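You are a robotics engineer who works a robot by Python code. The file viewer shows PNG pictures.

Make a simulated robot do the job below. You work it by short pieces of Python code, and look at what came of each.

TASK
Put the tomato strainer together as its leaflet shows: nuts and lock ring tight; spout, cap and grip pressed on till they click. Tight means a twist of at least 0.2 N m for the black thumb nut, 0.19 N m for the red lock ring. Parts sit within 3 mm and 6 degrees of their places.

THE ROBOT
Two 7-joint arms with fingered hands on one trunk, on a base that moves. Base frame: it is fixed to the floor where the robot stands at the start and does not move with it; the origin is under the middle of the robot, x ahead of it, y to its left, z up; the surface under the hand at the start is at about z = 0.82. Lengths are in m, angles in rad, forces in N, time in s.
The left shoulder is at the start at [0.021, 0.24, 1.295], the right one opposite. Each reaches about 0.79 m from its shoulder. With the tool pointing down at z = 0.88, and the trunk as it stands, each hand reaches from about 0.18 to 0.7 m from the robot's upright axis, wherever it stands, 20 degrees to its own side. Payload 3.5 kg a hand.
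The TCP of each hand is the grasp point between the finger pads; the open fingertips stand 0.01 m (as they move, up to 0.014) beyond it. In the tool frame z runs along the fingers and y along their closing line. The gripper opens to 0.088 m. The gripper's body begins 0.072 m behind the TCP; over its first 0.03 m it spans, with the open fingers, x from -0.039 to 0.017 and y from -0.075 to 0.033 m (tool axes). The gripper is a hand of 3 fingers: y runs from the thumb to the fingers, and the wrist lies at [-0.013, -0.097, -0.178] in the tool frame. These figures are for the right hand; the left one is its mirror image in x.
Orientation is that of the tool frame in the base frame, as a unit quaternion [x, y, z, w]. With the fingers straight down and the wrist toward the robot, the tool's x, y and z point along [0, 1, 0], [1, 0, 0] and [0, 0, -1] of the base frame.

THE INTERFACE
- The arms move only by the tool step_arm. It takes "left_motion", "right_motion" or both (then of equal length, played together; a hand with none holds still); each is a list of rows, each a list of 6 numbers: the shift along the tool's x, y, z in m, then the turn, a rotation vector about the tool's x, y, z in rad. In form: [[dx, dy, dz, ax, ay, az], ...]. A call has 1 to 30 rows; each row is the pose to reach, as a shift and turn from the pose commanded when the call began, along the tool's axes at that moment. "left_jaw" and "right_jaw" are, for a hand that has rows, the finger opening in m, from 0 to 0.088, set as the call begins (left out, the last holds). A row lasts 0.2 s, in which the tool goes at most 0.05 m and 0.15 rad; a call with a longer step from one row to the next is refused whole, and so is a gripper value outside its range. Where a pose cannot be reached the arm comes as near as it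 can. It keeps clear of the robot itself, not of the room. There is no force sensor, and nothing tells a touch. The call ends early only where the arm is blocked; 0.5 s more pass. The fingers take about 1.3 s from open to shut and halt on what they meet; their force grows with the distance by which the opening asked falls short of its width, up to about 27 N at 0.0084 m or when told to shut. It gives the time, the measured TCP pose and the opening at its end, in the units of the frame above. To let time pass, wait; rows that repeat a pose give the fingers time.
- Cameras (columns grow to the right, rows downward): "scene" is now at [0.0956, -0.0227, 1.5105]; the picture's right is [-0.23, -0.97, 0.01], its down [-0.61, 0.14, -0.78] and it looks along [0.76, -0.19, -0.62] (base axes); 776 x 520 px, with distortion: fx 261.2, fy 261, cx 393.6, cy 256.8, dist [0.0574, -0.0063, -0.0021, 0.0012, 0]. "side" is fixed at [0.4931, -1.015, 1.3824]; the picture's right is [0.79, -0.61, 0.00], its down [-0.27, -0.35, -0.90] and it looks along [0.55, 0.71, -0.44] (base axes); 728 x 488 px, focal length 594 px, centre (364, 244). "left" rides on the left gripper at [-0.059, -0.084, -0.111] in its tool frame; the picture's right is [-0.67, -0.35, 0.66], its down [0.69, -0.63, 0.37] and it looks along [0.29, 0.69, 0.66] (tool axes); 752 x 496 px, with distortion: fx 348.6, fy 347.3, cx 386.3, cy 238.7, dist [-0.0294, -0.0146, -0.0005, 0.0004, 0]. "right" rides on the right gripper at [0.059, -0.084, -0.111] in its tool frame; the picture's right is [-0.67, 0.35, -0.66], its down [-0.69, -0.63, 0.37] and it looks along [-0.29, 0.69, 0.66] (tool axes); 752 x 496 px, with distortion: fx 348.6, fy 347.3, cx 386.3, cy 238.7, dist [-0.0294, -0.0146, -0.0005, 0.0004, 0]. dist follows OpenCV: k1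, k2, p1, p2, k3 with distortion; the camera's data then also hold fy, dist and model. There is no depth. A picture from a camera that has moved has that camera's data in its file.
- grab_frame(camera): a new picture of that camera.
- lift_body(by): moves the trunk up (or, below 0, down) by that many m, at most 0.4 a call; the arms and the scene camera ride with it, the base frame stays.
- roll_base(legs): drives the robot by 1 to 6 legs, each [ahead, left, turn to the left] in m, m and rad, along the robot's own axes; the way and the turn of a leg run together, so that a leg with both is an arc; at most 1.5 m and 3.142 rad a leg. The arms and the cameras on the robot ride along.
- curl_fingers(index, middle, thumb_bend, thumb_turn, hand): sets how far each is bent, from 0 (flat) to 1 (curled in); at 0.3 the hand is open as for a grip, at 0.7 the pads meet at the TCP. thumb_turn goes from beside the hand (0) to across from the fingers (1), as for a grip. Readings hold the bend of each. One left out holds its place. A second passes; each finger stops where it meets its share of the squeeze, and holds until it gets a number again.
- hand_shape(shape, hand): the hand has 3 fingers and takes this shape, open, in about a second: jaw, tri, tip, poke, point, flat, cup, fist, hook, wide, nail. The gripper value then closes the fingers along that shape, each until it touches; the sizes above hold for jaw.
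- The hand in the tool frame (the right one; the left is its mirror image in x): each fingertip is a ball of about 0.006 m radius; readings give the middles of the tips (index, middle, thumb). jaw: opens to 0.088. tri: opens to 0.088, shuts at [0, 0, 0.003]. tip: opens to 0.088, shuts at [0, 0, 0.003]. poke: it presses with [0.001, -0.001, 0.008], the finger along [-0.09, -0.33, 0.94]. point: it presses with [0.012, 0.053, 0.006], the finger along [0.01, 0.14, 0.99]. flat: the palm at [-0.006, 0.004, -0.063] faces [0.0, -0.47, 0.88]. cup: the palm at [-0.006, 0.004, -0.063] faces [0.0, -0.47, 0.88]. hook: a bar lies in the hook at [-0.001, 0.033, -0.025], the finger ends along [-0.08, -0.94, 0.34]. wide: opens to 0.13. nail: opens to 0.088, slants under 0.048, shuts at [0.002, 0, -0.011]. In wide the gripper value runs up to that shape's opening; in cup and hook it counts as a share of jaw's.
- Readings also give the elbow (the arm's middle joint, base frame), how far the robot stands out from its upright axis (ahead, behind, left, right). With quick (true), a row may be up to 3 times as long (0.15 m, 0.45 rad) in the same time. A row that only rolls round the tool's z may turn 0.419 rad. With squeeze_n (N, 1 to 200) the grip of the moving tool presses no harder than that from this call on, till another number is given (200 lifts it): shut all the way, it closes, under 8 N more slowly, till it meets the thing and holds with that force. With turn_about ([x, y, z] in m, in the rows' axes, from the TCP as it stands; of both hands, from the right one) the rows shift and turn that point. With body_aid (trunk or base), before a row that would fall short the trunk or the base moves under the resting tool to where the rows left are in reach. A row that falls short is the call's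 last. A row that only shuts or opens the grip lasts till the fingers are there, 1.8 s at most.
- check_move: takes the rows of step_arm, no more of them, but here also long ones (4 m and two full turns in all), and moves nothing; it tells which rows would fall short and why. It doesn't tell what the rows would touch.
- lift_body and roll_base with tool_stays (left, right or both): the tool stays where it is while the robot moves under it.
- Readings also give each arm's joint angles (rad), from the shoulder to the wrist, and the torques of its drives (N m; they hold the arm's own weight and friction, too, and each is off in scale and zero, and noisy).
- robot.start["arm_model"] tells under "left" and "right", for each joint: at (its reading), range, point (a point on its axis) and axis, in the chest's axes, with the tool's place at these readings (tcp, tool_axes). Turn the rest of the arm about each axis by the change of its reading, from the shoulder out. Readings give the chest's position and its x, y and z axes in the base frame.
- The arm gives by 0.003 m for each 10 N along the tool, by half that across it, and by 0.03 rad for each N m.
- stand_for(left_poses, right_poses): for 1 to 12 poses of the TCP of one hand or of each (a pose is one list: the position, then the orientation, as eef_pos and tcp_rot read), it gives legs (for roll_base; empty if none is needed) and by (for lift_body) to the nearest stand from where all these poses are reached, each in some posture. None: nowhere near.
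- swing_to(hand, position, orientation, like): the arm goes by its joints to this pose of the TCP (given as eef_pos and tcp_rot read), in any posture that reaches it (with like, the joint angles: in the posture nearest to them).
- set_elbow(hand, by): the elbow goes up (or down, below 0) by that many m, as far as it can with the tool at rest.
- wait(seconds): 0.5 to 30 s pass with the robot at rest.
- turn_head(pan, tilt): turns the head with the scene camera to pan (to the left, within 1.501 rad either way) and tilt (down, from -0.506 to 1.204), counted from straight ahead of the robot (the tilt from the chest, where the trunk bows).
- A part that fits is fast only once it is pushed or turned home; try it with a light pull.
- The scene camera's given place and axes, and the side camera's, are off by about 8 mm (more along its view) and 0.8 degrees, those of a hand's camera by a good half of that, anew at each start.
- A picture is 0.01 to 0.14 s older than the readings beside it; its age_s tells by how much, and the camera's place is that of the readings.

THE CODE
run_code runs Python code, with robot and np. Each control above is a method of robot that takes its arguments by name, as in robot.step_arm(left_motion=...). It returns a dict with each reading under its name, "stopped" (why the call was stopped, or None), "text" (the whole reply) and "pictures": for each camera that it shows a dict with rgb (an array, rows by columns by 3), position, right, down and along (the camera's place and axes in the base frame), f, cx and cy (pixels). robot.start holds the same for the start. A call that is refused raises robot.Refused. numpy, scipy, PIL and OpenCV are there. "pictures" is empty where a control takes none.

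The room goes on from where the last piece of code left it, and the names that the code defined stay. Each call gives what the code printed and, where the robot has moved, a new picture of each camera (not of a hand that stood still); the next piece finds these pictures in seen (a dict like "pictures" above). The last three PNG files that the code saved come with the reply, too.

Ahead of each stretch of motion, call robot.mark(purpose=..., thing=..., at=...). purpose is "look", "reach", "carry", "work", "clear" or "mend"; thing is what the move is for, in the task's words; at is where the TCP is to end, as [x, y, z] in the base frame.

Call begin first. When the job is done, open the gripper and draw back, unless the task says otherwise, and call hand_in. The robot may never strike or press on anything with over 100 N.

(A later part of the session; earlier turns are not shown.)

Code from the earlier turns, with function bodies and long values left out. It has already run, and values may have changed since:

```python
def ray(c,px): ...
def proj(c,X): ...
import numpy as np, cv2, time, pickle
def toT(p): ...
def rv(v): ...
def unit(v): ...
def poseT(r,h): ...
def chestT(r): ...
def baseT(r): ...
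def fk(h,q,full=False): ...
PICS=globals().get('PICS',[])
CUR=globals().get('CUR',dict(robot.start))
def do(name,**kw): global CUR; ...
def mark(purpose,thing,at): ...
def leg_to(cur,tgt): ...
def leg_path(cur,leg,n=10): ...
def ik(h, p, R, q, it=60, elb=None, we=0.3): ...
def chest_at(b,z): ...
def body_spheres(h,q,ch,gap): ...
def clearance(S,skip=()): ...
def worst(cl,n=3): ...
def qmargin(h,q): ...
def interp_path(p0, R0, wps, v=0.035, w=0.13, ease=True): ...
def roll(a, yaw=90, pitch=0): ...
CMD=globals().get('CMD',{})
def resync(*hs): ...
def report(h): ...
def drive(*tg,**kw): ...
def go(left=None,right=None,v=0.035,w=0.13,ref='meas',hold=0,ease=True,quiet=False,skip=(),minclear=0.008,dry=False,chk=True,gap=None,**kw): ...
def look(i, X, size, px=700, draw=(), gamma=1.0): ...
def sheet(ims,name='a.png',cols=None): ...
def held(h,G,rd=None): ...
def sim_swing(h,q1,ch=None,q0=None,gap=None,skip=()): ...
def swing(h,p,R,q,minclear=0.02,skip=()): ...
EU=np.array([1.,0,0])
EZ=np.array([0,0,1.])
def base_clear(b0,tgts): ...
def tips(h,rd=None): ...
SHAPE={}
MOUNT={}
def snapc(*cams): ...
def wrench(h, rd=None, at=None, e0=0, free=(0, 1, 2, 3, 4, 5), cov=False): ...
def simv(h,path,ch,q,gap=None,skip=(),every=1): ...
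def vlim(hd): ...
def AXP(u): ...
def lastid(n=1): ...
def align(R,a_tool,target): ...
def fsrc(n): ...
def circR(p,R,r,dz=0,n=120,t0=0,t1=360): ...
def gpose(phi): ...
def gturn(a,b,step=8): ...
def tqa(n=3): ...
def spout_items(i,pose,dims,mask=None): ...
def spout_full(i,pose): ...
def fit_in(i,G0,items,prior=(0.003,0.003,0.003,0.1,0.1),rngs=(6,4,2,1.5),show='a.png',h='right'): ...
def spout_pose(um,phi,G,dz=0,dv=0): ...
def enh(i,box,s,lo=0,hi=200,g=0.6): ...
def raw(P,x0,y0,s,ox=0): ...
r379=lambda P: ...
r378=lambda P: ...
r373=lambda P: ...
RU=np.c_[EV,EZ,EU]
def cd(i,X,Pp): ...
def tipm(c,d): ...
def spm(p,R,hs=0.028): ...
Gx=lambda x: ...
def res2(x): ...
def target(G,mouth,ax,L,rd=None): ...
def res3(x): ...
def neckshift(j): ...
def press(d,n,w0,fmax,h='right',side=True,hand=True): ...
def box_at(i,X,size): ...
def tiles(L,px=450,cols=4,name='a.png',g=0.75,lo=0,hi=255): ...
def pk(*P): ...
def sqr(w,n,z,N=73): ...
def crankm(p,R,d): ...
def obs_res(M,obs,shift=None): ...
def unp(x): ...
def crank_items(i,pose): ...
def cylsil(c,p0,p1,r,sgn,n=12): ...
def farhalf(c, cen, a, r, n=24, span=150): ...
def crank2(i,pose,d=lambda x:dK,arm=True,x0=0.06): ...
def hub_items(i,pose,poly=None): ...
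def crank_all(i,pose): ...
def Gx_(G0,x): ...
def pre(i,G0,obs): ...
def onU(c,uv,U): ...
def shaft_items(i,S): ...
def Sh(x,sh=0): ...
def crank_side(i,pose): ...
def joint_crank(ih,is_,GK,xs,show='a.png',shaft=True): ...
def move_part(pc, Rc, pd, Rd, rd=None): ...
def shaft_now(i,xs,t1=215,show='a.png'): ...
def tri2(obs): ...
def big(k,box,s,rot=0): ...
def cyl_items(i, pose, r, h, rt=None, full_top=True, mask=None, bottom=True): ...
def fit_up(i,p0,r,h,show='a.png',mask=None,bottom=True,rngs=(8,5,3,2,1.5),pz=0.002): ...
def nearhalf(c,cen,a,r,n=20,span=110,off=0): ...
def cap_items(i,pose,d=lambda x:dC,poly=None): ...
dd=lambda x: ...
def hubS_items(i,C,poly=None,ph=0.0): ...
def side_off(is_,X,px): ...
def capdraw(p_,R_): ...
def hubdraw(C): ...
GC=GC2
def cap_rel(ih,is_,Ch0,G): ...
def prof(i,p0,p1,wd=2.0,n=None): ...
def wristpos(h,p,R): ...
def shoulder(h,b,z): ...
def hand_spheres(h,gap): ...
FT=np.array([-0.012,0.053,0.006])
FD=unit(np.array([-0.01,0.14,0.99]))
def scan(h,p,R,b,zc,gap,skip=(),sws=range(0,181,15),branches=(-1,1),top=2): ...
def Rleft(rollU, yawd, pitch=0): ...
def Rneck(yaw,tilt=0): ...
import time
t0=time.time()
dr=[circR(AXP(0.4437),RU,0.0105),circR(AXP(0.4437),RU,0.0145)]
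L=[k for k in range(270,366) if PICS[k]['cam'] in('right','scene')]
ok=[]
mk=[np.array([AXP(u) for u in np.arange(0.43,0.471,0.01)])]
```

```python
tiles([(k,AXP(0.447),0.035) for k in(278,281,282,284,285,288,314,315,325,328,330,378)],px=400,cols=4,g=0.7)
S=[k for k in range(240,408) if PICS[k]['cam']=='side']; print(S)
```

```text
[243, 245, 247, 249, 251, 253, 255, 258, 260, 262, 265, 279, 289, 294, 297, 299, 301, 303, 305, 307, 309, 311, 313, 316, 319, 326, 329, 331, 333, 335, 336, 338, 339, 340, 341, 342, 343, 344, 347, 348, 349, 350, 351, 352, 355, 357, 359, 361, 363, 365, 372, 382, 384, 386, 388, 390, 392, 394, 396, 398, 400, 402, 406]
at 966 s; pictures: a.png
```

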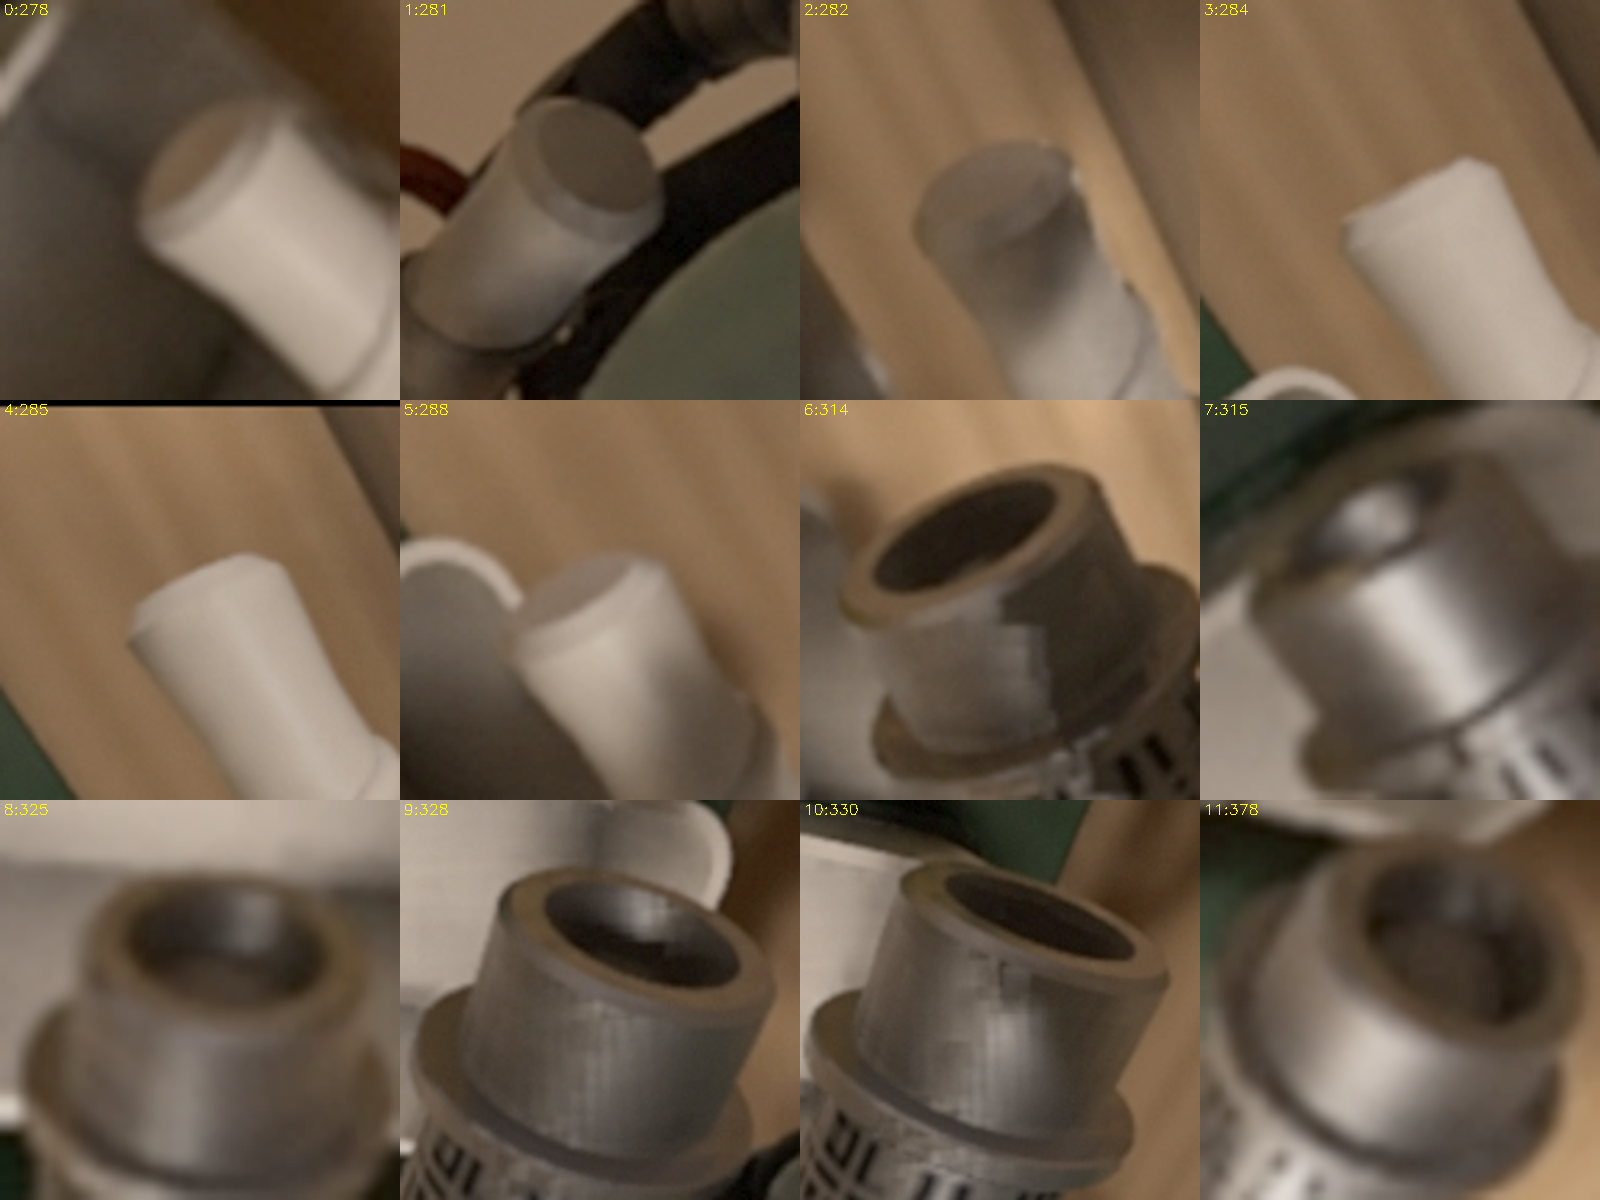

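```python
print('auger tip',tri2([pk(q) for q in((198,152),(597,152),(990,178),(1405,187),(188,583),(572,590))]))
print('screen end',tri2([pk(q) for q in((965,537),(1370,522),(227,947),(640,935),(1038,917),(1456,945))]))
# bore radius
for k,a,b in((328,(545,900),(740,972)),(325,(125,945),(328,955)),(314,(875,583),(1055,490))):
    ua,ub=pk(a)[1][0],pk(b)[1][0]; c=PICS[k]; X=AXP(0.44)
    ra,rb=unit(np.ravel(ray(c,ua))),unit(np.ravel(ray(c,ub))); print(k,'bore dia',np.arccos(ra@rb)*np.linalg.norm(X-c['position']))
a=pk((1345,240))[1][0]; b=pk((1497,168))[1][0]; c=PICS[284]; print('journal dia',np.arccos(unit(np.ravel(ray(c,a)))@unit(np.ravel(ray(c,b))))*np.linalg.norm(AXP(0.449)-c['position']))
# tip face seen inside the bore
for k,q in((325,(222,1012)),(378,(1430,978))):
    c=PICS[k]; uv=pk(q)[1][0]; us=np.arange(0.44,0.46,0.0005); d=[np.linalg.norm(np.ravel(proj(c,np.array([u,0.445,0.9895])))-np.ravel(proj(c,np.array([0.44,0.445,0.9895])))-(uv-pk({325:(227,947),378:(1456,945)}[k])[1][0])) for u in us]; print(k,'recess',us[np.argmin(d)]-0.44,min(d))
tiles([(k,AXP(0.695),0.05) for k in(255,265,279,289,294,316,326,372,382,402,406,486)],px=400,cols=4,g=0.7)
```

```text
auger tip (array([0.4457, 0.4479, 0.9875]), [1.7, 0.4, 0.9, 1.1, 1.1, 2.3])
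screen end (array([0.4409, 0.4468, 0.9887]), [0.5, 0.6, 1.1, 0.5, 0.8, 0.7])
328 bore dia 0.017054142209316784
325 bore dia 0.01670336305190185
314 bore dia 0.016883781525681922
journal dia 0.014446775132022754
325 recess 0.007000000000000006 0.32636061545278594
378 recess 0.0050000000000000044 0.41174929245134384
at 966 s; pictures: a.png
```

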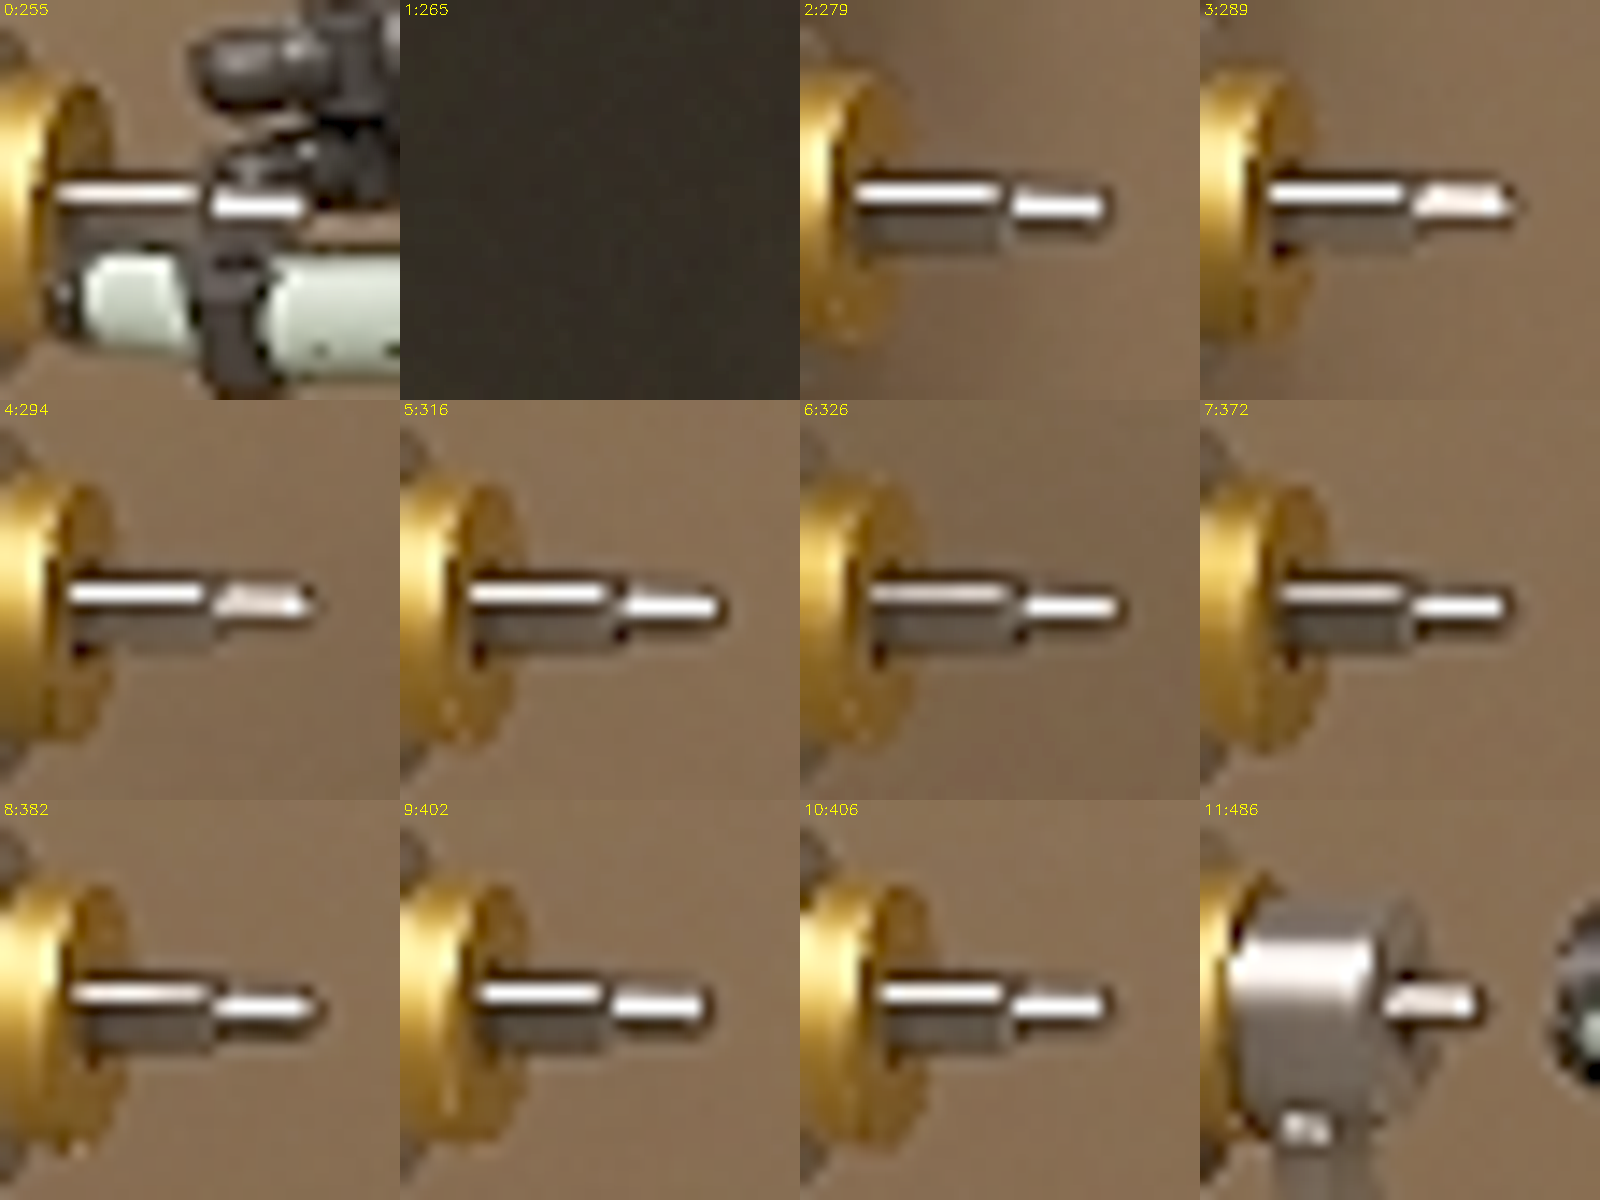

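```python
t0=time.time()
for bU,zc in((0.60,1.28),(0.66,1.28),(0.66,1.22),(0.72,1.22)):
    b=[bU,-0.14,90]; print('==',bU,zc)
    for a in(0,-15):
        for o in scan('right',AXP(0.704),rv(EU*np.radians(a))@roll(-90,90),b,zc,0.013,('shaft','hub','karm','hTube'),top=1,sws=range(0,81,20),branches=(1,)): print(' R',a,o[1:3],np.round(o[3],2),'%.2f'%o[4],o[5])
    for ru,yw,pt in((-70,6,4),(-90,6,4),(-115,6,4)):
        R=Rleft(ru,yw,pt); p=AXP(0.446)-R@FT
        for o in scan('left',p,R,b,zc,0.05,('spout','scrD','scrC'),top=2,sws=range(60,161,20)): print(' L',ru,yw,o[1:3],np.round(o[3],2),'%.2f'%o[4],o[5])
print(time.time()-t0)
```

```text
== 0.6 1.28
 R 0 (1, 60) [ 0.67  0.52 -0.7   0.93 -0.51  0.76  2.44] 0.56 hNeck/finger 56 postP/finger 58
 R -15 (1, 80) [ 0.78  0.68 -1.02  1.06 -0.23  0.57  2.71] 0.30 hNeck/finger 57 postP/finger 57
 L -70 6 (-1, 140) [ 1.5   0.94 -2.14  1.26 -2.44 -0.85  0.8 ] 0.42 leaflet/fore 47 scrB/finger 79
 L -70 6 (1, 120) [ 1.27  1.01 -1.72  1.27 -0.24  0.79 -2.45] 0.55 leaflet/fore 39 scrB/finger 79
 L -90 6 (1, 100) [ 1.11  0.89 -1.3   1.02 -0.87  1.22 -1.96] 0.99 leaflet/fore 45 scrB/finger 79
 L -90 6 (1, 120) [ 1.3   0.9  -1.69  1.02 -0.46  1.15 -2.13] 0.87 leaflet/fore 61 scrB/finger 79
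== 0.66 1.28
 R 0 (1, 60) [ 0.71  0.44 -0.79  0.95 -0.37  0.63  2.38] 0.62 hNeck/finger 56 postP/finger 58
 R -15 (1, 80) [ 0.84  0.59 -1.1   1.07 -0.05  0.44  2.62] 0.38 hNeck/finger 57 postP/finger 57
 L -70 6 (-1, 140) [ 1.43  1.01 -2.1   1.15 -2.49 -1.02  0.89] 0.37 leaflet/fore 44 scrB/finger 79
 L -70 6 (1, 120) [ 1.21  1.07 -1.66  1.16 -0.33  0.98 -2.53] 0.47 leaflet/fore 34 scrB/finger 79
 L -90 6 (1, 120) [ 1.24  0.94 -1.63  0.88 -0.57  1.35 -2.25] 0.76 leaflet/fore 55 scrB/finger 79
 L -90 6 (1, 140) [ 1.4   0.9  -2.04  0.88 -0.2   1.35 -2.41] 0.53 leaflet/fore 68 scrB/finger 79
== 0.66 1.22
 R 0 (1, 80) [ 0.87  0.7  -1.07  1.28  0.32  0.41  2.11] 0.89 hNeck/finger 56 postP/finger 58
 R -15 (1, 40) [ 0.62  0.43 -0.43  1.34 -1.62  0.64 -2.62] 0.39 hNeck/finger 57 postP/finger 57
 L -70 6 (-1, 140) [ 1.67  1.14 -2.22  1.35 -2.49 -0.98  0.92] 0.35 leaflet/fore 42 scrB/finger 79
 L -70 6 (1, 120) [ 1.39  1.22 -1.73  1.35 -0.32  0.93 -2.43] 0.57 leaflet/fore 29 scrB/finger 79
 L -90 6 (1, 120) [ 1.41  1.11 -1.71  1.12 -0.51  1.28 -2.14] 0.86 leaflet/fore 50 scrB/finger 79
 L -90 6 (1, 140) [ 1.63  1.04 -2.15  1.11 -0.14  1.29 -2.36] 0.41 leaflet/fore 67 scrB/finger 79
 L -115 6 (1, 160) [ 1.33  0.82 -1.46  0.55 -0.97  1.94 -2.  ] 0.51 leaflet/fore 39 scrB/finger 79
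 L -115 6 (1, 140) [ 1.28  0.81 -1.26  0.55 -1.16  1.97 -1.97] 0.51 leaflet/fore 33 scrB/finger 79
== 0.72 1.22
 R 0 (1, 80) [ 0.94  0.59 -1.14  1.25  0.64  0.34  1.84] 0.99 hNeck/finger 56 postP/finger 58
 R -15 (1, 40) [ 0.68  0.35 -0.52  1.31 -1.71  0.52 -2.47] 0.53 hNeck/finger 57 postP/finger 57
 L -70 6 (-1, 140) [ 1.59  1.19 -2.17  1.2  -2.51 -1.18  1.01] 0.35 leaflet/fore 39 scrB/finger 79
 L -70 6 (1, 120) [ 1.32  1.26 -1.67  1.2  -0.4   1.15 -2.53] 0.47 leaflet/fore 25 scrB/finger 79
 L -90 6 (1, 140) [ 1.53  1.07 -2.08  0.92 -0.28  1.51 -2.44] 0.48 leaflet/fore 58 scrB/finger 79
 L -90 6 (1, 120) [ 1.34  1.12 -1.65  0.93 -0.62  1.52 -2.28] 0.72 leaflet/fore 44 scrB/finger 79
11.910934448242188
at 966 s; pictures: none, as the robot has not moved
```

```python
b0=baseT(CUR); tg=[(0.98,-0.225,150),(0.80,-0.225,120),(0.62,-0.145,90)]
base_clear(b0,tg)
SHAPE['left']=None
pR=np.array([0.775,0.44,1.01]); RR=CMD['right'][1]
qR=np.array(CUR['right_joint angles']); qL=np.array(CUR['left_joint angles'])
def simstay(b0,tg,z0,z1,pR,RR,qR,qL):
    st=[(b0,z) for z in np.linspace(z0,z1,5)]; b=b0
    for t in tg:
        st+=[(bb,z1) for bb in list(leg_path(b,leg_to(b,t)))[::3]]; b=np.array(t,float)
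    for k,(bb,z) in enumerate(st):
        ch=chest_at(np.array(bb,float),z); c,C=ch
        qR,e=ik('right',C.T@(pR-c),C.T@RR,qR); m=qmargin('right',qR)
        if k%2==0 or k==len(st)-1: print(np.round(bb,2),'%.2f'%z,'e %.3f'%e,np.round(qR,2),'m %.2f'%m.min(),worst(clearance(body_spheres('right',qR,ch,0.013)),2),'| L',worst(clearance(body_spheres('left',qL,ch,0.088)),2))
    return qR
simstay(b0,tg,1.381,1.27,pR,RR,qR,qL)
```

```text
base margin 0.009
[  1.16  -0.14 179.34] 1.38 e 0.000 [-0.09  0.16  0.58  1.29  0.22  0.28  1.39] m 0.56 shaft/finger 61 hub/finger 72 | L wallR/upper 629 table/thumb 630
[  1.16  -0.14 179.34] 1.33 e 0.000 [-0.11  0.11  0.65  1.56  0.28  0.04  1.43] m 0.51 shaft/finger 61 hub/finger 72 | L table/thumb 582 leaflet/finger 601
[  1.16  -0.14 179.34] 1.27 e 0.000 [-0.09  0.08  0.71  1.79  0.34 -0.2   1.49] m 0.48 shaft/finger 61 hub/finger 72 | L table/finger 536 leaflet/finger 563
[  1.11  -0.18 169.56] 1.27 e 0.000 [-0.1   0.24  0.55  1.71  0.42 -0.16  1.51] m 0.64 shaft/finger 61 hub/finger 72 | L table/finger 492 leaflet/finger 514
[  0.98  -0.23 150.  ] 1.27 e 0.000 [-0.04  0.57  0.17  1.56  0.58  0.01  1.58] m 0.96 shaft/finger 61 hub/finger 72 | L leaflet/finger 382 table/finger 387
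[  0.92  -0.24 140.  ] 1.27 e 0.000 [ 0.07  0.72 -0.07  1.46  0.62  0.12  1.63] m 1.05 shaft/finger 61 hub/finger 72 | L leaflet/finger 304 table/finger 342
[  0.8   -0.23 120.  ] 1.27 e 0.000 [ 0.39  0.89 -0.59  1.31  0.57  0.37  1.8 ] m 1.20 shaft/finger 61 hub/finger 72 | L leaflet/finger 135 table/thumb 292
[  0.74  -0.21 110.  ] 1.27 e 0.000 [ 0.57  0.9  -0.84  1.23  0.49  0.5   1.91] m 1.09 shaft/finger 61 hub/finger 72 | L leaflet/finger 58 spout/finger 267
[ 0.62 -0.15 90.  ] 1.27 e 0.000 [ 0.82  0.81 -1.17  1.08  0.27  0.75  2.08] m 0.92 shaft/finger 61 hub/finger 72 | L leaflet/thumb 44 spout/finger 135
at 966 s; pictures: none, as the robot has not moved
```

```python
bF=np.array([0.62,-0.145,90.]); zF=1.27; chF=chest_at(bF,zF)
RL=Rleft(-85,6,4); pLt=AXP(0.446)-RL@FT; print(pLt,RL)
SHAPE['left']='point'
pLpre=np.array([0.35,0.43,1.19])
o=scan('left',pLt,RL,bF,zF,0.05,('spout','scrD','scrC'),top=1,sws=(120,),branches=(1,))[0]; print(o)
c,C=chF; qLp,e=ik('left',C.T@(pLpre-c),C.T@RL,o[3]); print(np.round(qLp,2),e,qmargin('left',qLp).min(),worst(clearance(body_spheres('left',qLp,chF,0.05)),3))
simv('left',interp_path(pLpre,RL,[(pLt+np.array([-0.06,0,0.01]),RL),(pLt,RL)],0.03,0.1),chF,qLp,0.05,('spout','scrD','scrC'),2)
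c,C=chestT(CUR); pl,Rl=fk('left',qLp); pl=c+C@pl; Rl=C@Rl; print(pl)
sim_swing('left',qLp)
simstay(b0,tg,1.381,zF,pR,RR,np.array(CUR['right_joint angles']),qLp)
```

```text
[0.4378 0.4277 1.0417] [[ 0.0881  0.0615  0.9942]
 [-0.9923  0.0925  0.0822]
 [-0.0869 -0.9938  0.0692]]
(1.5, 1, 120, array([ 1.3022,  0.9665, -1.69  ,  1.0654, -0.4446,  1.116 , -2.2125]), np.float64(0.7894416283459829), 'leaflet/fore 54 scrB/finger 79')
[ 1.54  1.18 -1.74  1.01 -0.58  1.5  -2.21] 8.757058655745109e-08 0.7939575383084794 spout/finger 135 scrD/finger 155 leaflet/finger 164
0 [0.353 0.43  1.176] e 0.000 [ 1.51  1.17 -1.74  1.02 -0.57  1.48 -2.22] m j7 0.79 sw 120 leaflet/finger 158 wall/cam 179
2 [0.364 0.429 1.119] e 0.000 [ 1.41  1.12 -1.73  1.01 -0.52  1.38 -2.26] m j7 0.74 sw 120 leaflet/fore 122 scrB/finger 162
4 [0.376 0.428 1.063] e 0.000 [ 1.31  1.03 -1.71  0.96 -0.49  1.33 -2.32] m j7 0.68 sw 123 leaflet/fore 79 cup/finger 107
6 [0.424 0.428 1.044] e 0.000 [ 1.3   0.98 -1.7   1.04 -0.45  1.16 -2.24] m j7 0.76 sw 120 leaflet/fore 57 cup/finger 87
7 [0.438 0.428 1.042] e 0.000 [ 1.31  0.97 -1.7   1.07 -0.44  1.12 -2.22] m j7 0.79 sw 120 leaflet/fore 54 scrB/finger 79
[ 0.5978 -0.4032  1.3244]
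swing left leaflet/finger 620 table/finger 623 wallR/upper 636 strut/finger 647 mid [ 0.5269 -0.3985  1.3406]
[  1.16  -0.14 179.34] 1.38 e 0.000 [-0.09  0.16  0.58  1.29  0.22  0.28  1.39] m 0.56 shaft/finger 61 hub/finger 72 | L table/finger 657 leaflet/finger 660
[  1.16  -0.14 179.34] 1.33 e 0.000 [-0.11  0.11  0.65  1.56  0.28  0.04  1.43] m 0.51 shaft/finger 61 hub/finger 72 | L table/finger 602 leaflet/finger 621
[  1.16  -0.14 179.34] 1.27 e 0.000 [-0.09  0.08  0.71  1.79  0.34 -0.2   1.49] m 0.48 shaft/finger 61 hub/finger 72 | L table/finger 554 leaflet/finger 581
[  1.11  -0.18 169.56] 1.27 e 0.000 [-0.1   0.24  0.55  1.71  0.42 -0.16  1.51] m 0.64 shaft/finger 61 hub/finger 72 | L table/finger 501 leaflet/finger 524
[  0.98  -0.23 150.  ] 1.27 e 0.000 [-0.04  0.57  0.17  1.56  0.58  0.01  1.58] m 0.96 shaft/finger 61 hub/finger 72 | L leaflet/finger 374 table/finger 382
[  0.92  -0.24 140.  ] 1.27 e 0.000 [ 0.07  0.72 -0.07  1.46  0.62  0.12  1.63] m 1.05 shaft/finger 61 hub/finger 72 | L leaflet/finger 287 table/finger 335
[  0.8   -0.23 120.  ] 1.27 e 0.000 [ 0.39  0.89 -0.59  1.31  0.57  0.37  1.8 ] m 1.20 shaft/finger 61 hub/finger 72 | L leaflet/finger 101 strut/finger 306
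[  0.74  -0.21 110.  ] 1.27 e 0.000 [ 0.57  0.9  -0.84  1.23  0.49  0.5   1.91] m 1.09 shaft/finger 61 hub/finger 72 | L leaflet/finger 45 spout/finger 250
[ 0.62 -0.15 90.  ] 1.27 e 0.000 [ 0.82  0.81 -1.17  1.08  0.27  0.75  2.08] m 0.92 shaft/finger 61 hub/finger 72 | L spout/finger 135 scrD/finger 155
at 966 s; pictures: none, as the robot has not moved
```

```python
mark('mend','cap',pR)
go(right=[(np.array([0.75,0.442,0.996]),RR),(pR,RR)],v=0.025,ref='cmd',gap=0.013)
mark('mend','auger',pl)
do('hand_shape',shape='point',hand='left'); SHAPE['left']=None
print(CUR['left_shape'],CUR['left_bend'],CUR['left_fingertips'])
swing('left',pl,Rl,qLp)
do('lift_body',by=zF-CUR['chest position'][2],tool_stays='right'); resync(); report('right'); report('left')
```

```text
right n 4 err 0.0000 margin j2 0.56 | q [-0.07  0.16  0.59  1.3   0.22  0.28  1.4 ] elb [1.16  0.164 1.087] | shaft/finger 22 hub/thumb 33 karm/finger 40 hTube/thumb 58
right t 967.1 [0.7752 0.4436 1.0103] dp [0.2 3.6 0.3] dr [-1. -6. -6.] gap 0.0118 elb [1.161 0.165 1.087] q [-0.07  0.16  0.6   1.32  0.24  0.26  1.39] chz 1.382
point [0.27, 0.98, 1.0, 0.66] [[-0.0115, 0.0561, -0.0024], [0.0082, -0.0063, -0.0462], [-0.0163, 0.027, -0.0217]]
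swing left leaflet/finger 620 table/finger 623 wallR/upper 636 strut/finger 647 mid [ 0.5273 -0.3984  1.3408]
left t 972.5 [ 0.5962 -0.4019  1.3292] dp [-1.6  1.3  4.8] dr [ 2. -2. -2.] gap 0.0809 elb [ 0.923 -0.583  1.456] q [ 1.56  1.19 -1.77  1.02 -0.56  1.5  -2.21] chz 1.383
right t 974.9 [0.7748 0.4429 1.0094] dp [0. 0. 0.] dr [0. 0. 0.] gap 0.0118 elb [1.164 0.147 0.968] q [-0.08  0.1   0.71  1.78  0.27 -0.2   1.56] chz 1.269
left t 974.9 [ 0.5968 -0.4045  1.2168] dp [0. 0. 0.] dr [0. 0. 0.] gap 0.0809 elb [ 0.925 -0.603  1.288] q [ 1.24  1.22 -1.08  1.1  -1.05  1.58 -1.98] chz 1.269
at 975 s; pictures: scene, right, left, side
```

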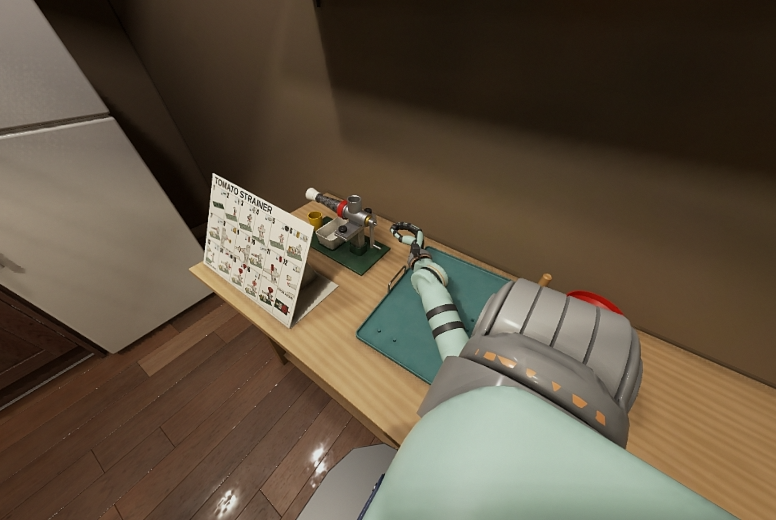

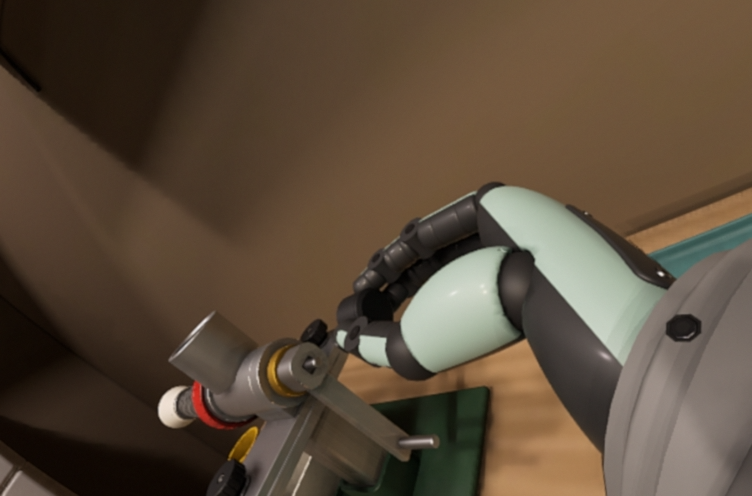

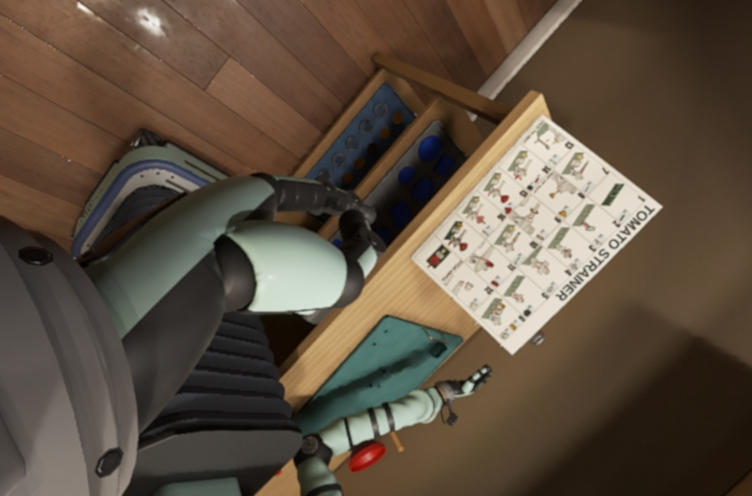

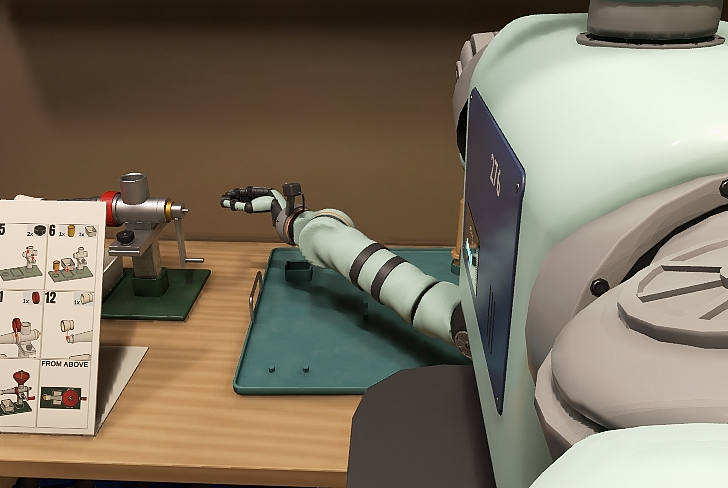

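```python
b0=baseT(CUR); qL=np.array(CUR['left_joint angles'])
simstay(b0,tg,1.269,1.269,*poseT(CUR,'right'),np.array(CUR['right_joint angles']),qL)
base_clear(b0,tg)
```

```text
[  1.16  -0.14 179.34] 1.27 e 0.000 [-0.09  0.1   0.7   1.79  0.27 -0.19  1.56] m 0.50 shaft/finger 61 hub/finger 72 | L table/finger 570 leaflet/finger 595
[  1.16  -0.14 179.34] 1.27 e 0.000 [-0.09  0.1   0.7   1.79  0.27 -0.19  1.56] m 0.50 shaft/finger 61 hub/finger 72 | L table/finger 570 leaflet/finger 595
[  1.16  -0.14 179.34] 1.27 e 0.000 [-0.09  0.1   0.7   1.79  0.27 -0.19  1.56] m 0.50 shaft/finger 61 hub/finger 72 | L table/finger 570 leaflet/finger 595
[  1.11  -0.18 169.56] 1.27 e 0.000 [-0.09  0.25  0.54  1.7   0.36 -0.15  1.58] m 0.65 shaft/finger 61 hub/finger 72 | L table/finger 520 leaflet/finger 539
[  0.98  -0.23 150.  ] 1.27 e 0.000 [-0.03  0.57  0.18  1.55  0.5   0.01  1.65] m 0.96 shaft/finger 61 hub/finger 72 | L leaflet/finger 391 table/finger 407
[  0.92  -0.24 140.  ] 1.27 e 0.000 [ 0.08  0.71 -0.06  1.46  0.54  0.12  1.69] m 1.06 shaft/finger 61 hub/finger 72 | L leaflet/finger 305 table/finger 363
[  0.8   -0.23 120.  ] 1.27 e 0.000 [ 0.39  0.87 -0.56  1.3   0.51  0.35  1.85] m 1.16 shaft/finger 61 hub/finger 72 | L leaflet/finger 123 strut/finger 334
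[  0.74  -0.21 110.  ] 1.27 e 0.000 [ 0.56  0.88 -0.81  1.22  0.43  0.49  1.95] m 1.05 shaft/finger 61 hub/finger 72 | L leaflet/finger 74 spout/finger 269
[ 0.62 -0.15 90.  ] 1.27 e 0.000 [ 0.81  0.8  -1.13  1.07  0.23  0.74  2.1 ] m 0.90 shaft/finger 61 hub/finger 72 | L bracketL/cam 151 spout/finger 160
base margin 0.009
at 975 s; pictures: none, as the robot has not moved
```

```python
mark('mend','auger',pLpre)
r=drive(*tg,tool_stays='right'); report('right'); report('left'); print(r['text'][-400:])
do('turn_head',pan=0.1,tilt=0.62)
```

```text
base [ 0.622  -0.1457 88.9317]
right t 988.5 [0.7844 0.448  1.0087] dp [0. 0. 0.] dr [0. 0. 0.] gap 0.0117 elb [1.031 0.095 1.128] q [ 0.82  0.78 -1.14  1.06  0.23  0.73  2.12] chz 1.269
left t 988.5 [0.3646 0.4264 1.2167] dp [0. 0. 0.] dr [0. 0. 0.] gap 0.0809 elb [0.165 0.098 1.29 ] q [ 1.24  1.22 -1.08  1.11 -1.05  1.57 -1.98] chz 1.269
ght_joint torques: [12.26, 6.59, 4.46, 1.5, 0.37, 0.37, -0.01]
right_elbow: [0.8548, -0.5838, 1.1283]
trunk travel left (down, up): [-0.344, 0.111]
robot x, y, heading: [0.3864, -0.5087, 0.861]
stands out: [0.638, 0.253, 0.534, 0.467]
chest position: [0.3796, -0.5201, 1.2689]
chest axes: [[0.6486, 0.7602, -0.0375], [-0.7608, 0.649, -0.0009], [0.0237, 0.0291, 0.9993]]
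head pan, tilt: [-0.949, 0.75]
at 990 s; pictures: scene, right, left, side
```

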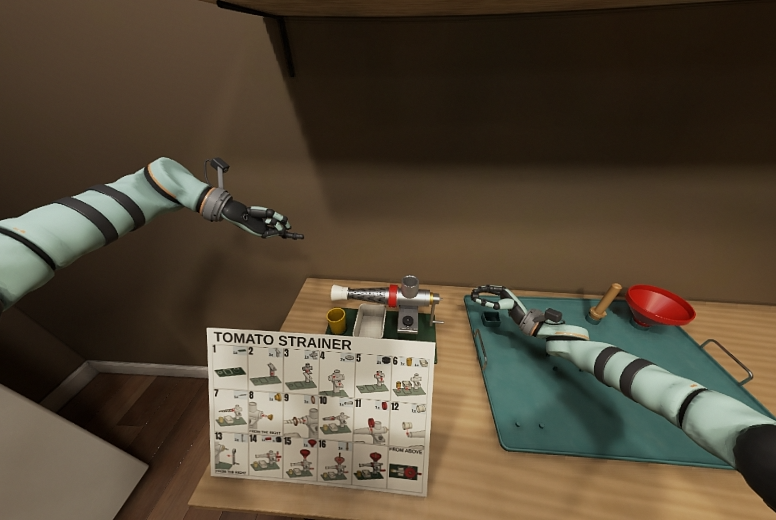

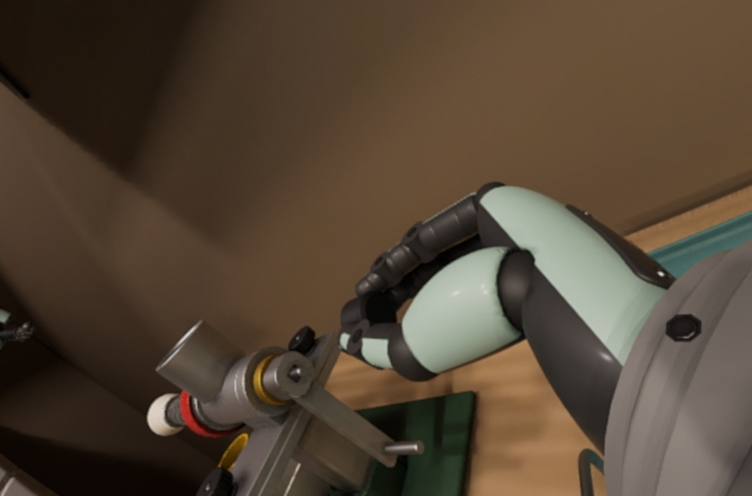

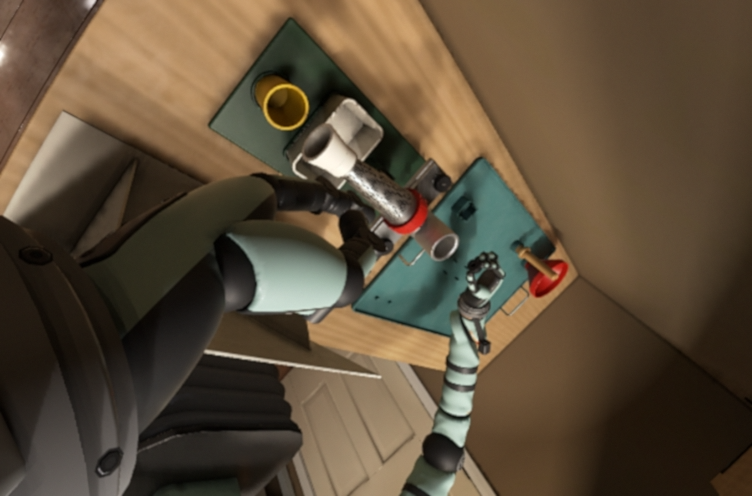

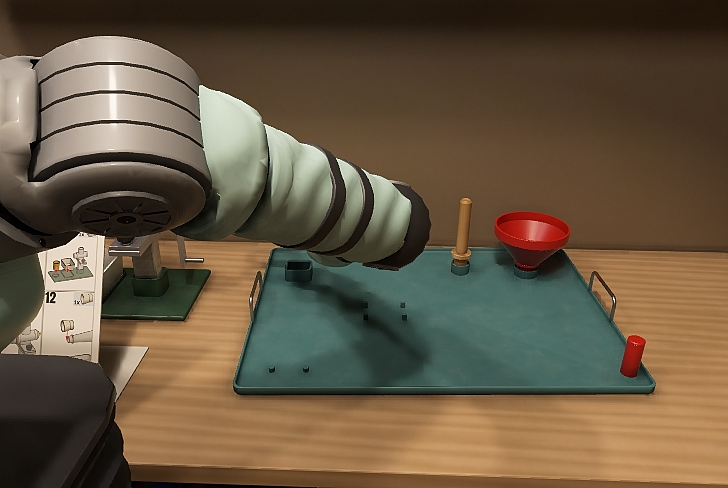

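```python
do('curl_fingers',thumb_bend=0.35,hand='left'); print(CUR['left_shape'],CUR['left_bend'],CUR['left_fingertips'])
SHAPE['left']='point'
tipL=np.array(CUR['left_fingertips'][0]); FT=tipL+FD*0.006; print(FT)
pLt=AXP(0.446)-RL@FT; pL1=AXP(0.400)-RL@FT
p,R=poseT(CUR,'left')
pathL=interp_path(p,R,[(pL1+np.array([-0.022,0,0.035]),RL),(pL1,RL),(pLt,RL)],0.03,0.1)
simv('left',pathL,chestT(CUR),np.array(CUR['left_joint angles']),0.05,('spout','scrD','scrC','scrB'),1)
snapc('left','right','scene'); ids=lastid(3)
sheet([look(ids[0],AXP(0.42),0.15,700,draw=[circR(AXP(0.416),RU,0.0225),circR(AXP(0.416),RU,0.018),tips('left')],gamma=0.7),look(ids[1],AXP(0.70),0.1,700,draw=hubdraw(np.array([0.6938,0.4458,0.9893])),gamma=0.7)],'a.png',2)
```

```text
fingers [0.29, 1.0, 0.35, 0.9] [[-0.0111, 0.0531, -0.0004], [0.0076, -0.0055, -0.0484], [-0.0141, -0.0443, 0.0027]]
[-0.0112  0.0539  0.0055]
0 [0.366 0.425 1.202] e 0.000 [ 1.21  1.21 -1.08  1.11 -1.04  1.55 -1.98] m j7 1.02 sw 93 bracketL/cam 153 leaflet/fore 163
1 [0.367 0.425 1.174] e 0.000 [ 1.17  1.18 -1.08  1.1  -1.03  1.51 -2.01] m j7 1.00 sw 93 leaflet/fore 142 bracketL/cam 177
2 [0.368 0.426 1.146] e 0.000 [ 1.13  1.15 -1.09  1.08 -1.03  1.49 -2.04] m j7 0.97 sw 93 leaflet/fore 122 wall/cam 183
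3 [0.369 0.427 1.118] e 0.000 [ 1.09  1.12 -1.1   1.05 -1.02  1.47 -2.07] m j7 0.93 sw 93 leaflet/fore 102 cup/finger 162
4 [0.37  0.428 1.089] e 0.000 [ 1.06  1.07 -1.1   1.   -1.02  1.46 -2.11] m j7 0.89 sw 93 leaflet/fore 81 cup/finger 134
5 [0.379 0.428 1.064] e 0.000 [ 1.03  1.03 -1.11  0.98 -1.02  1.42 -2.13] m j7 0.88 sw 93 leaflet/fore 60 cup/finger 108
6 [0.396 0.428 1.043] e 0.000 [ 1.01  0.99 -1.11  0.98 -1.01  1.37 -2.11] m j7 0.89 sw 93 leaflet/fore 40 cup/finger 86
7 [0.424 0.428 1.043] e 0.000 [ 1.01  0.97 -1.11  1.05 -1.01  1.28 -2.03] m j7 0.97 sw 93 leaflet/fore 33 cup/finger 86
8 [0.438 0.428 1.043] e 0.000 [ 1.01  0.96 -1.11  1.08 -1.02  1.24 -1.99] m j7 1.02 sw 93 leaflet/fore 31 cup/finger 86
pics [('left', 487), ('right', 488), ('scene', 489)]
at 991 s; pictures: scene, side, a.png
```

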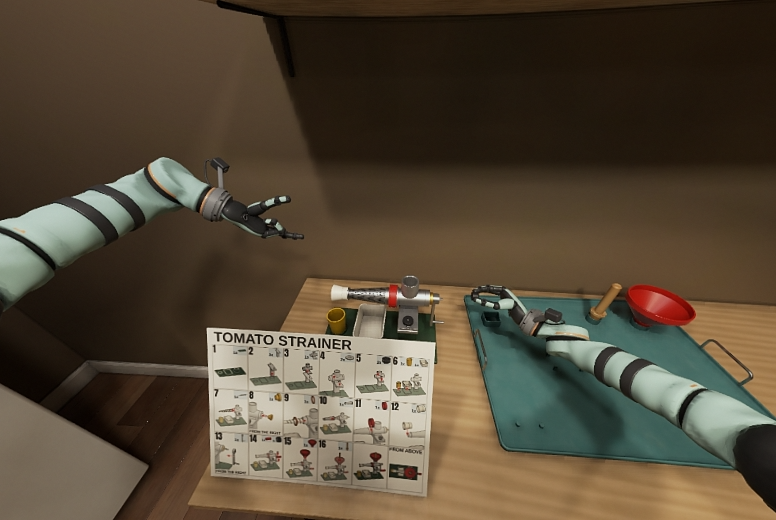

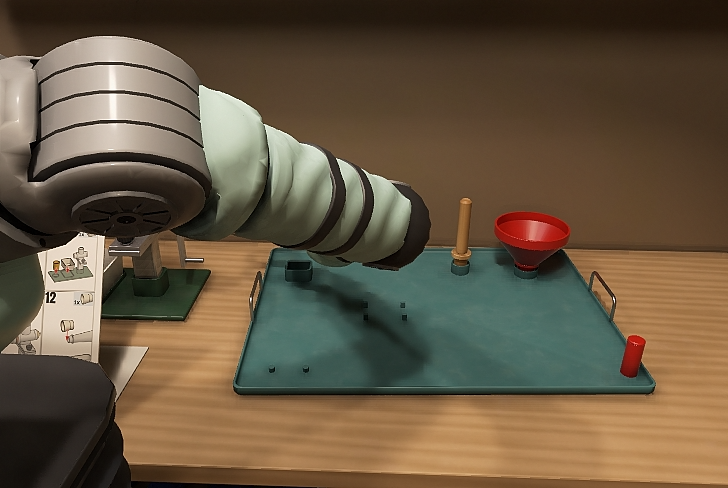

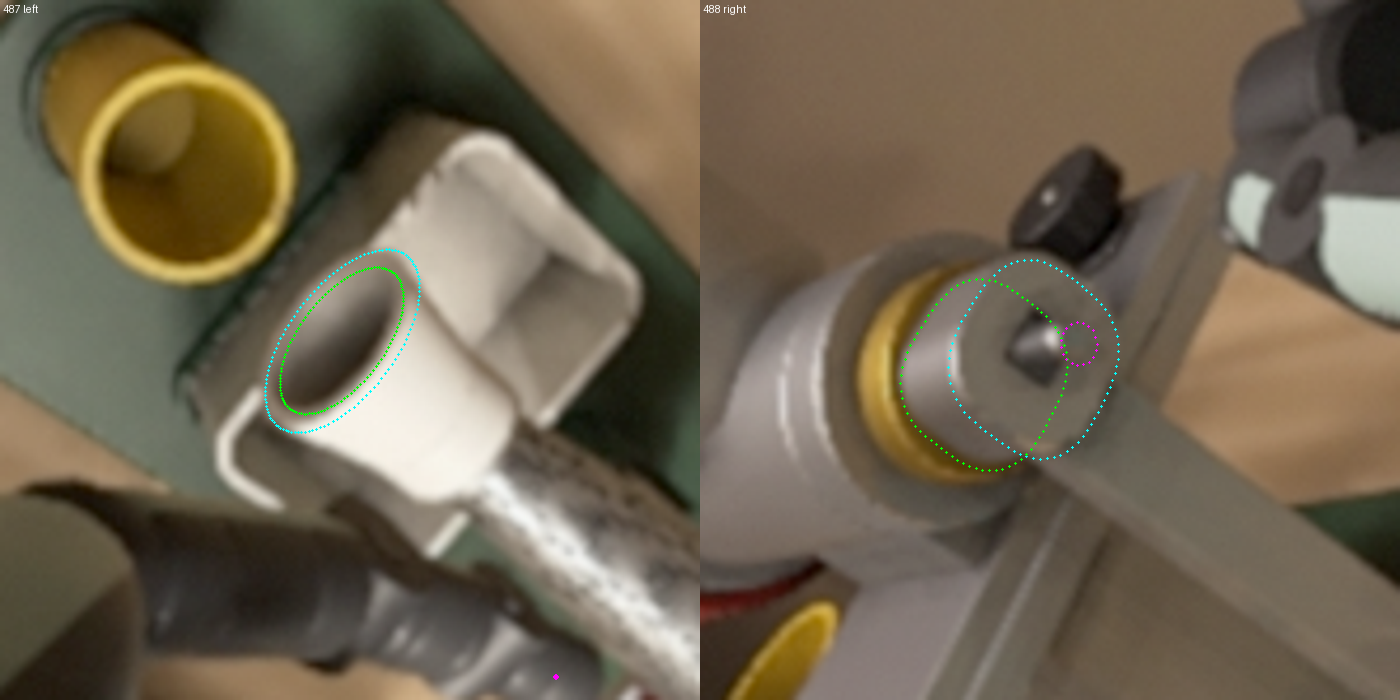

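```python
RL=Rleft(-90,4,7)
AXL=lambda u: np.array([u,0.4458,0.9895])
pLt=AXL(0.446)-RL@FT; pL1=AXL(0.402)-RL@FT
p,R=poseT(CUR,'left')
wL=[(pL1+np.array([-0.022,0,0.035]),RL),(pL1,RL)]
pathL=interp_path(p,R,wL+[(pLt,RL)],0.03,0.1)
simv('left',pathL,chestT(CUR),np.array(CUR['left_joint angles']),0.05,('spout','scrD','scrC','scrB'),2)
ih=ids[1]
polyT2=[(326,335),(336,322),(345,316),(366,316),(374,321),(400,320),(400,400),(326,400)]
GC2=fit_in(ih,(GC[0]+np.array([0,0,0.001]),GC[1]),lambda i,pose:cap_items(i,pose,poly=polyT2),prior=(0.0015,0.0015,0.002,0.08,0.08),rngs=(4,3,2,1.5,1.5),show='b.png')
t,T=poseT(CUR,'right'); print('tips',np.round((tips('right')-t)@T*1e3,1))
```

```text
0 [0.367 0.426 1.202] e 0.000 [ 1.22  1.2  -1.09  1.1  -1.05  1.56 -1.98] m j7 1.02 sw 93 bracketL/cam 152 leaflet/fore 163
2 [0.37  0.43  1.146] e 0.000 [ 1.17  1.12 -1.12  1.03 -1.06  1.56 -2.03] m j7 0.97 sw 93 leaflet/fore 126 wall/cam 174
4 [0.373 0.433 1.091] e 0.000 [ 1.14  1.03 -1.17  0.9  -1.09  1.58 -2.1 ] m j4 0.87 sw 96 leaflet/fore 89 cup/finger 134
6 [0.398 0.434 1.043] e 0.000 [ 1.09  0.94 -1.17  0.87 -1.08  1.5  -2.1 ] m j4 0.83 sw 96 leaflet/fore 49 cup/finger 86
8 [0.44  0.434 1.043] e 0.000 [ 1.09  0.91 -1.16  0.97 -1.08  1.37 -1.97] m j4 0.94 sw 93 leaflet/fore 44 cup/finger 86
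efit [-0.001  -0.0001 -0.0005 -0.0091 -0.018 ] sd [ 0.51  0.82  1.03 23.44 24.42] n 50 med 0.17
in hand [-0.0031 -0.0004 -0.0046] [ 0.013  0.077 -0.997] world [0.79   0.4477 1.0067] axis [1.    0.011 0.003]
tips [[  4.4  10.    3.7]
 [ -9.6  12.4   2.6]
 [  0.1 -14.4   1.5]]
at 991 s; pictures: b.png
```

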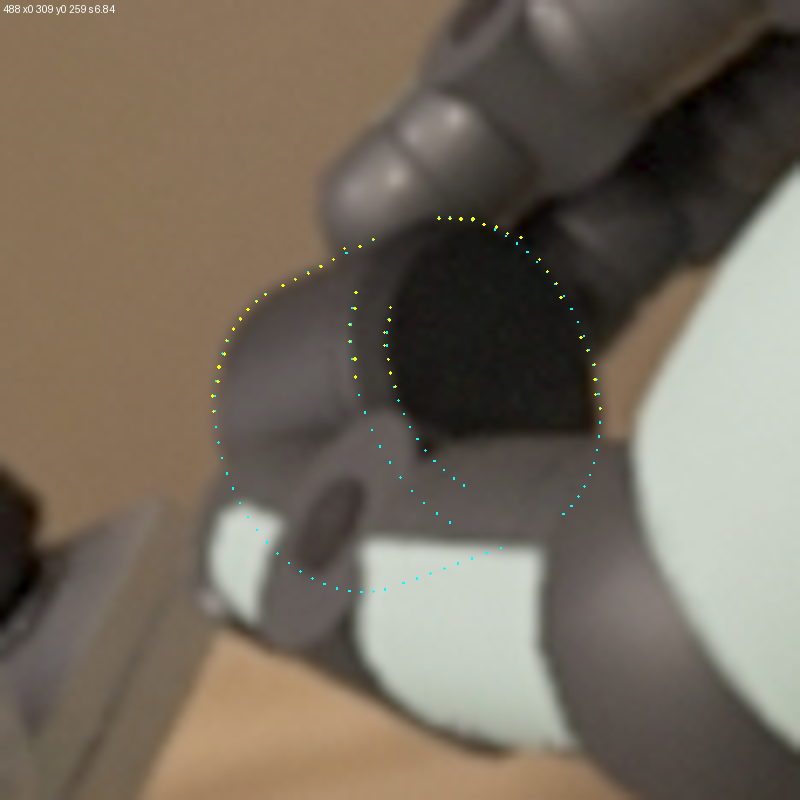

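```python
GC=GC2
pc,Rc=held('right',GC,PICS[ih]['rd'])
Rd=align(Rc,np.array([0,0,1.]),EU)
pR1,RR1=move_part(pc,Rc,np.array([0.7325,0.4455,0.9898]),Rd,PICS[ih]['rd'])
mark('reach','auger',pLt)
go(left=wL,right=[(pR1+np.array([0.015,0,0.003]),RR1),(pR1,RR1)],v=0.025,w=0.1,ref='cmd',gap=0.013)
wL0=wrench('left',free=(0,1,2))[:3]; w0=wrench('right',free=(0,1,2))[:3]; print(wL0,w0)
snapc('left','right','scene'); il,ih,isc=lastid(3)
print('tip',tips('left',PICS[il]['rd'])[0])
sheet([look(il,AXP(0.415),0.08,800,draw=[circR(AXL(0.416),RU,0.0225),circR(AXL(0.416),RU,0.018),circR(AXL(0.441),RU,0.0085),tips('left',PICS[il]['rd'])],gamma=0.6),look(ih,AXP(0.71),0.08,800,draw=hubdraw(np.array([0.6938,0.4458,0.9893])),gamma=0.7)],'a.png',2)
```

```text
left n 9 err 0.0000 margin j4 0.82 | q [ 1.09  0.94 -1.17  0.86 -1.08  1.51 -2.11] elb [0.21  0.134 1.211] | spout/finger 13 scrD/finger 41 leaflet/fore 50 cup/finger 86
right n 9 err 0.0000 margin j7 0.89 | q [ 0.8   0.65 -1.09  1.05  0.26  0.62  2.05] elb [1.    0.1   1.104] | shaft/thumb 12 hub/thumb 23 karm/thumb 31 hTube/thumb 49
left t 994.2 [0.3969 0.4337 1.0424] dp [ 0.8 -0.6 -0.9] dr [ 5. -4. -6.] gap 0.0844 elb [0.207 0.129 1.21 ] q [ 1.08  0.94 -1.15  0.88 -1.1   1.5  -2.1 ] chz 1.269
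right t 994.2 [0.7286 0.4456 0.9945] dp [ 1.7 -0.2  2.7] dr [-5. -5.  3.] gap 0.0129 elb [1.002 0.098 1.107] q [ 0.8   0.66 -1.09  1.07  0.27  0.61  2.05] chz 1.269
[-0.0682 -0.1018  0.1064] [-0.017  -0.0199  0.2878]
pics [('left', 490), ('right', 491), ('scene', 492)]
tip [0.3989 0.4438 0.991 ]
at 994 s; pictures: scene, right, left, side, a.png
```

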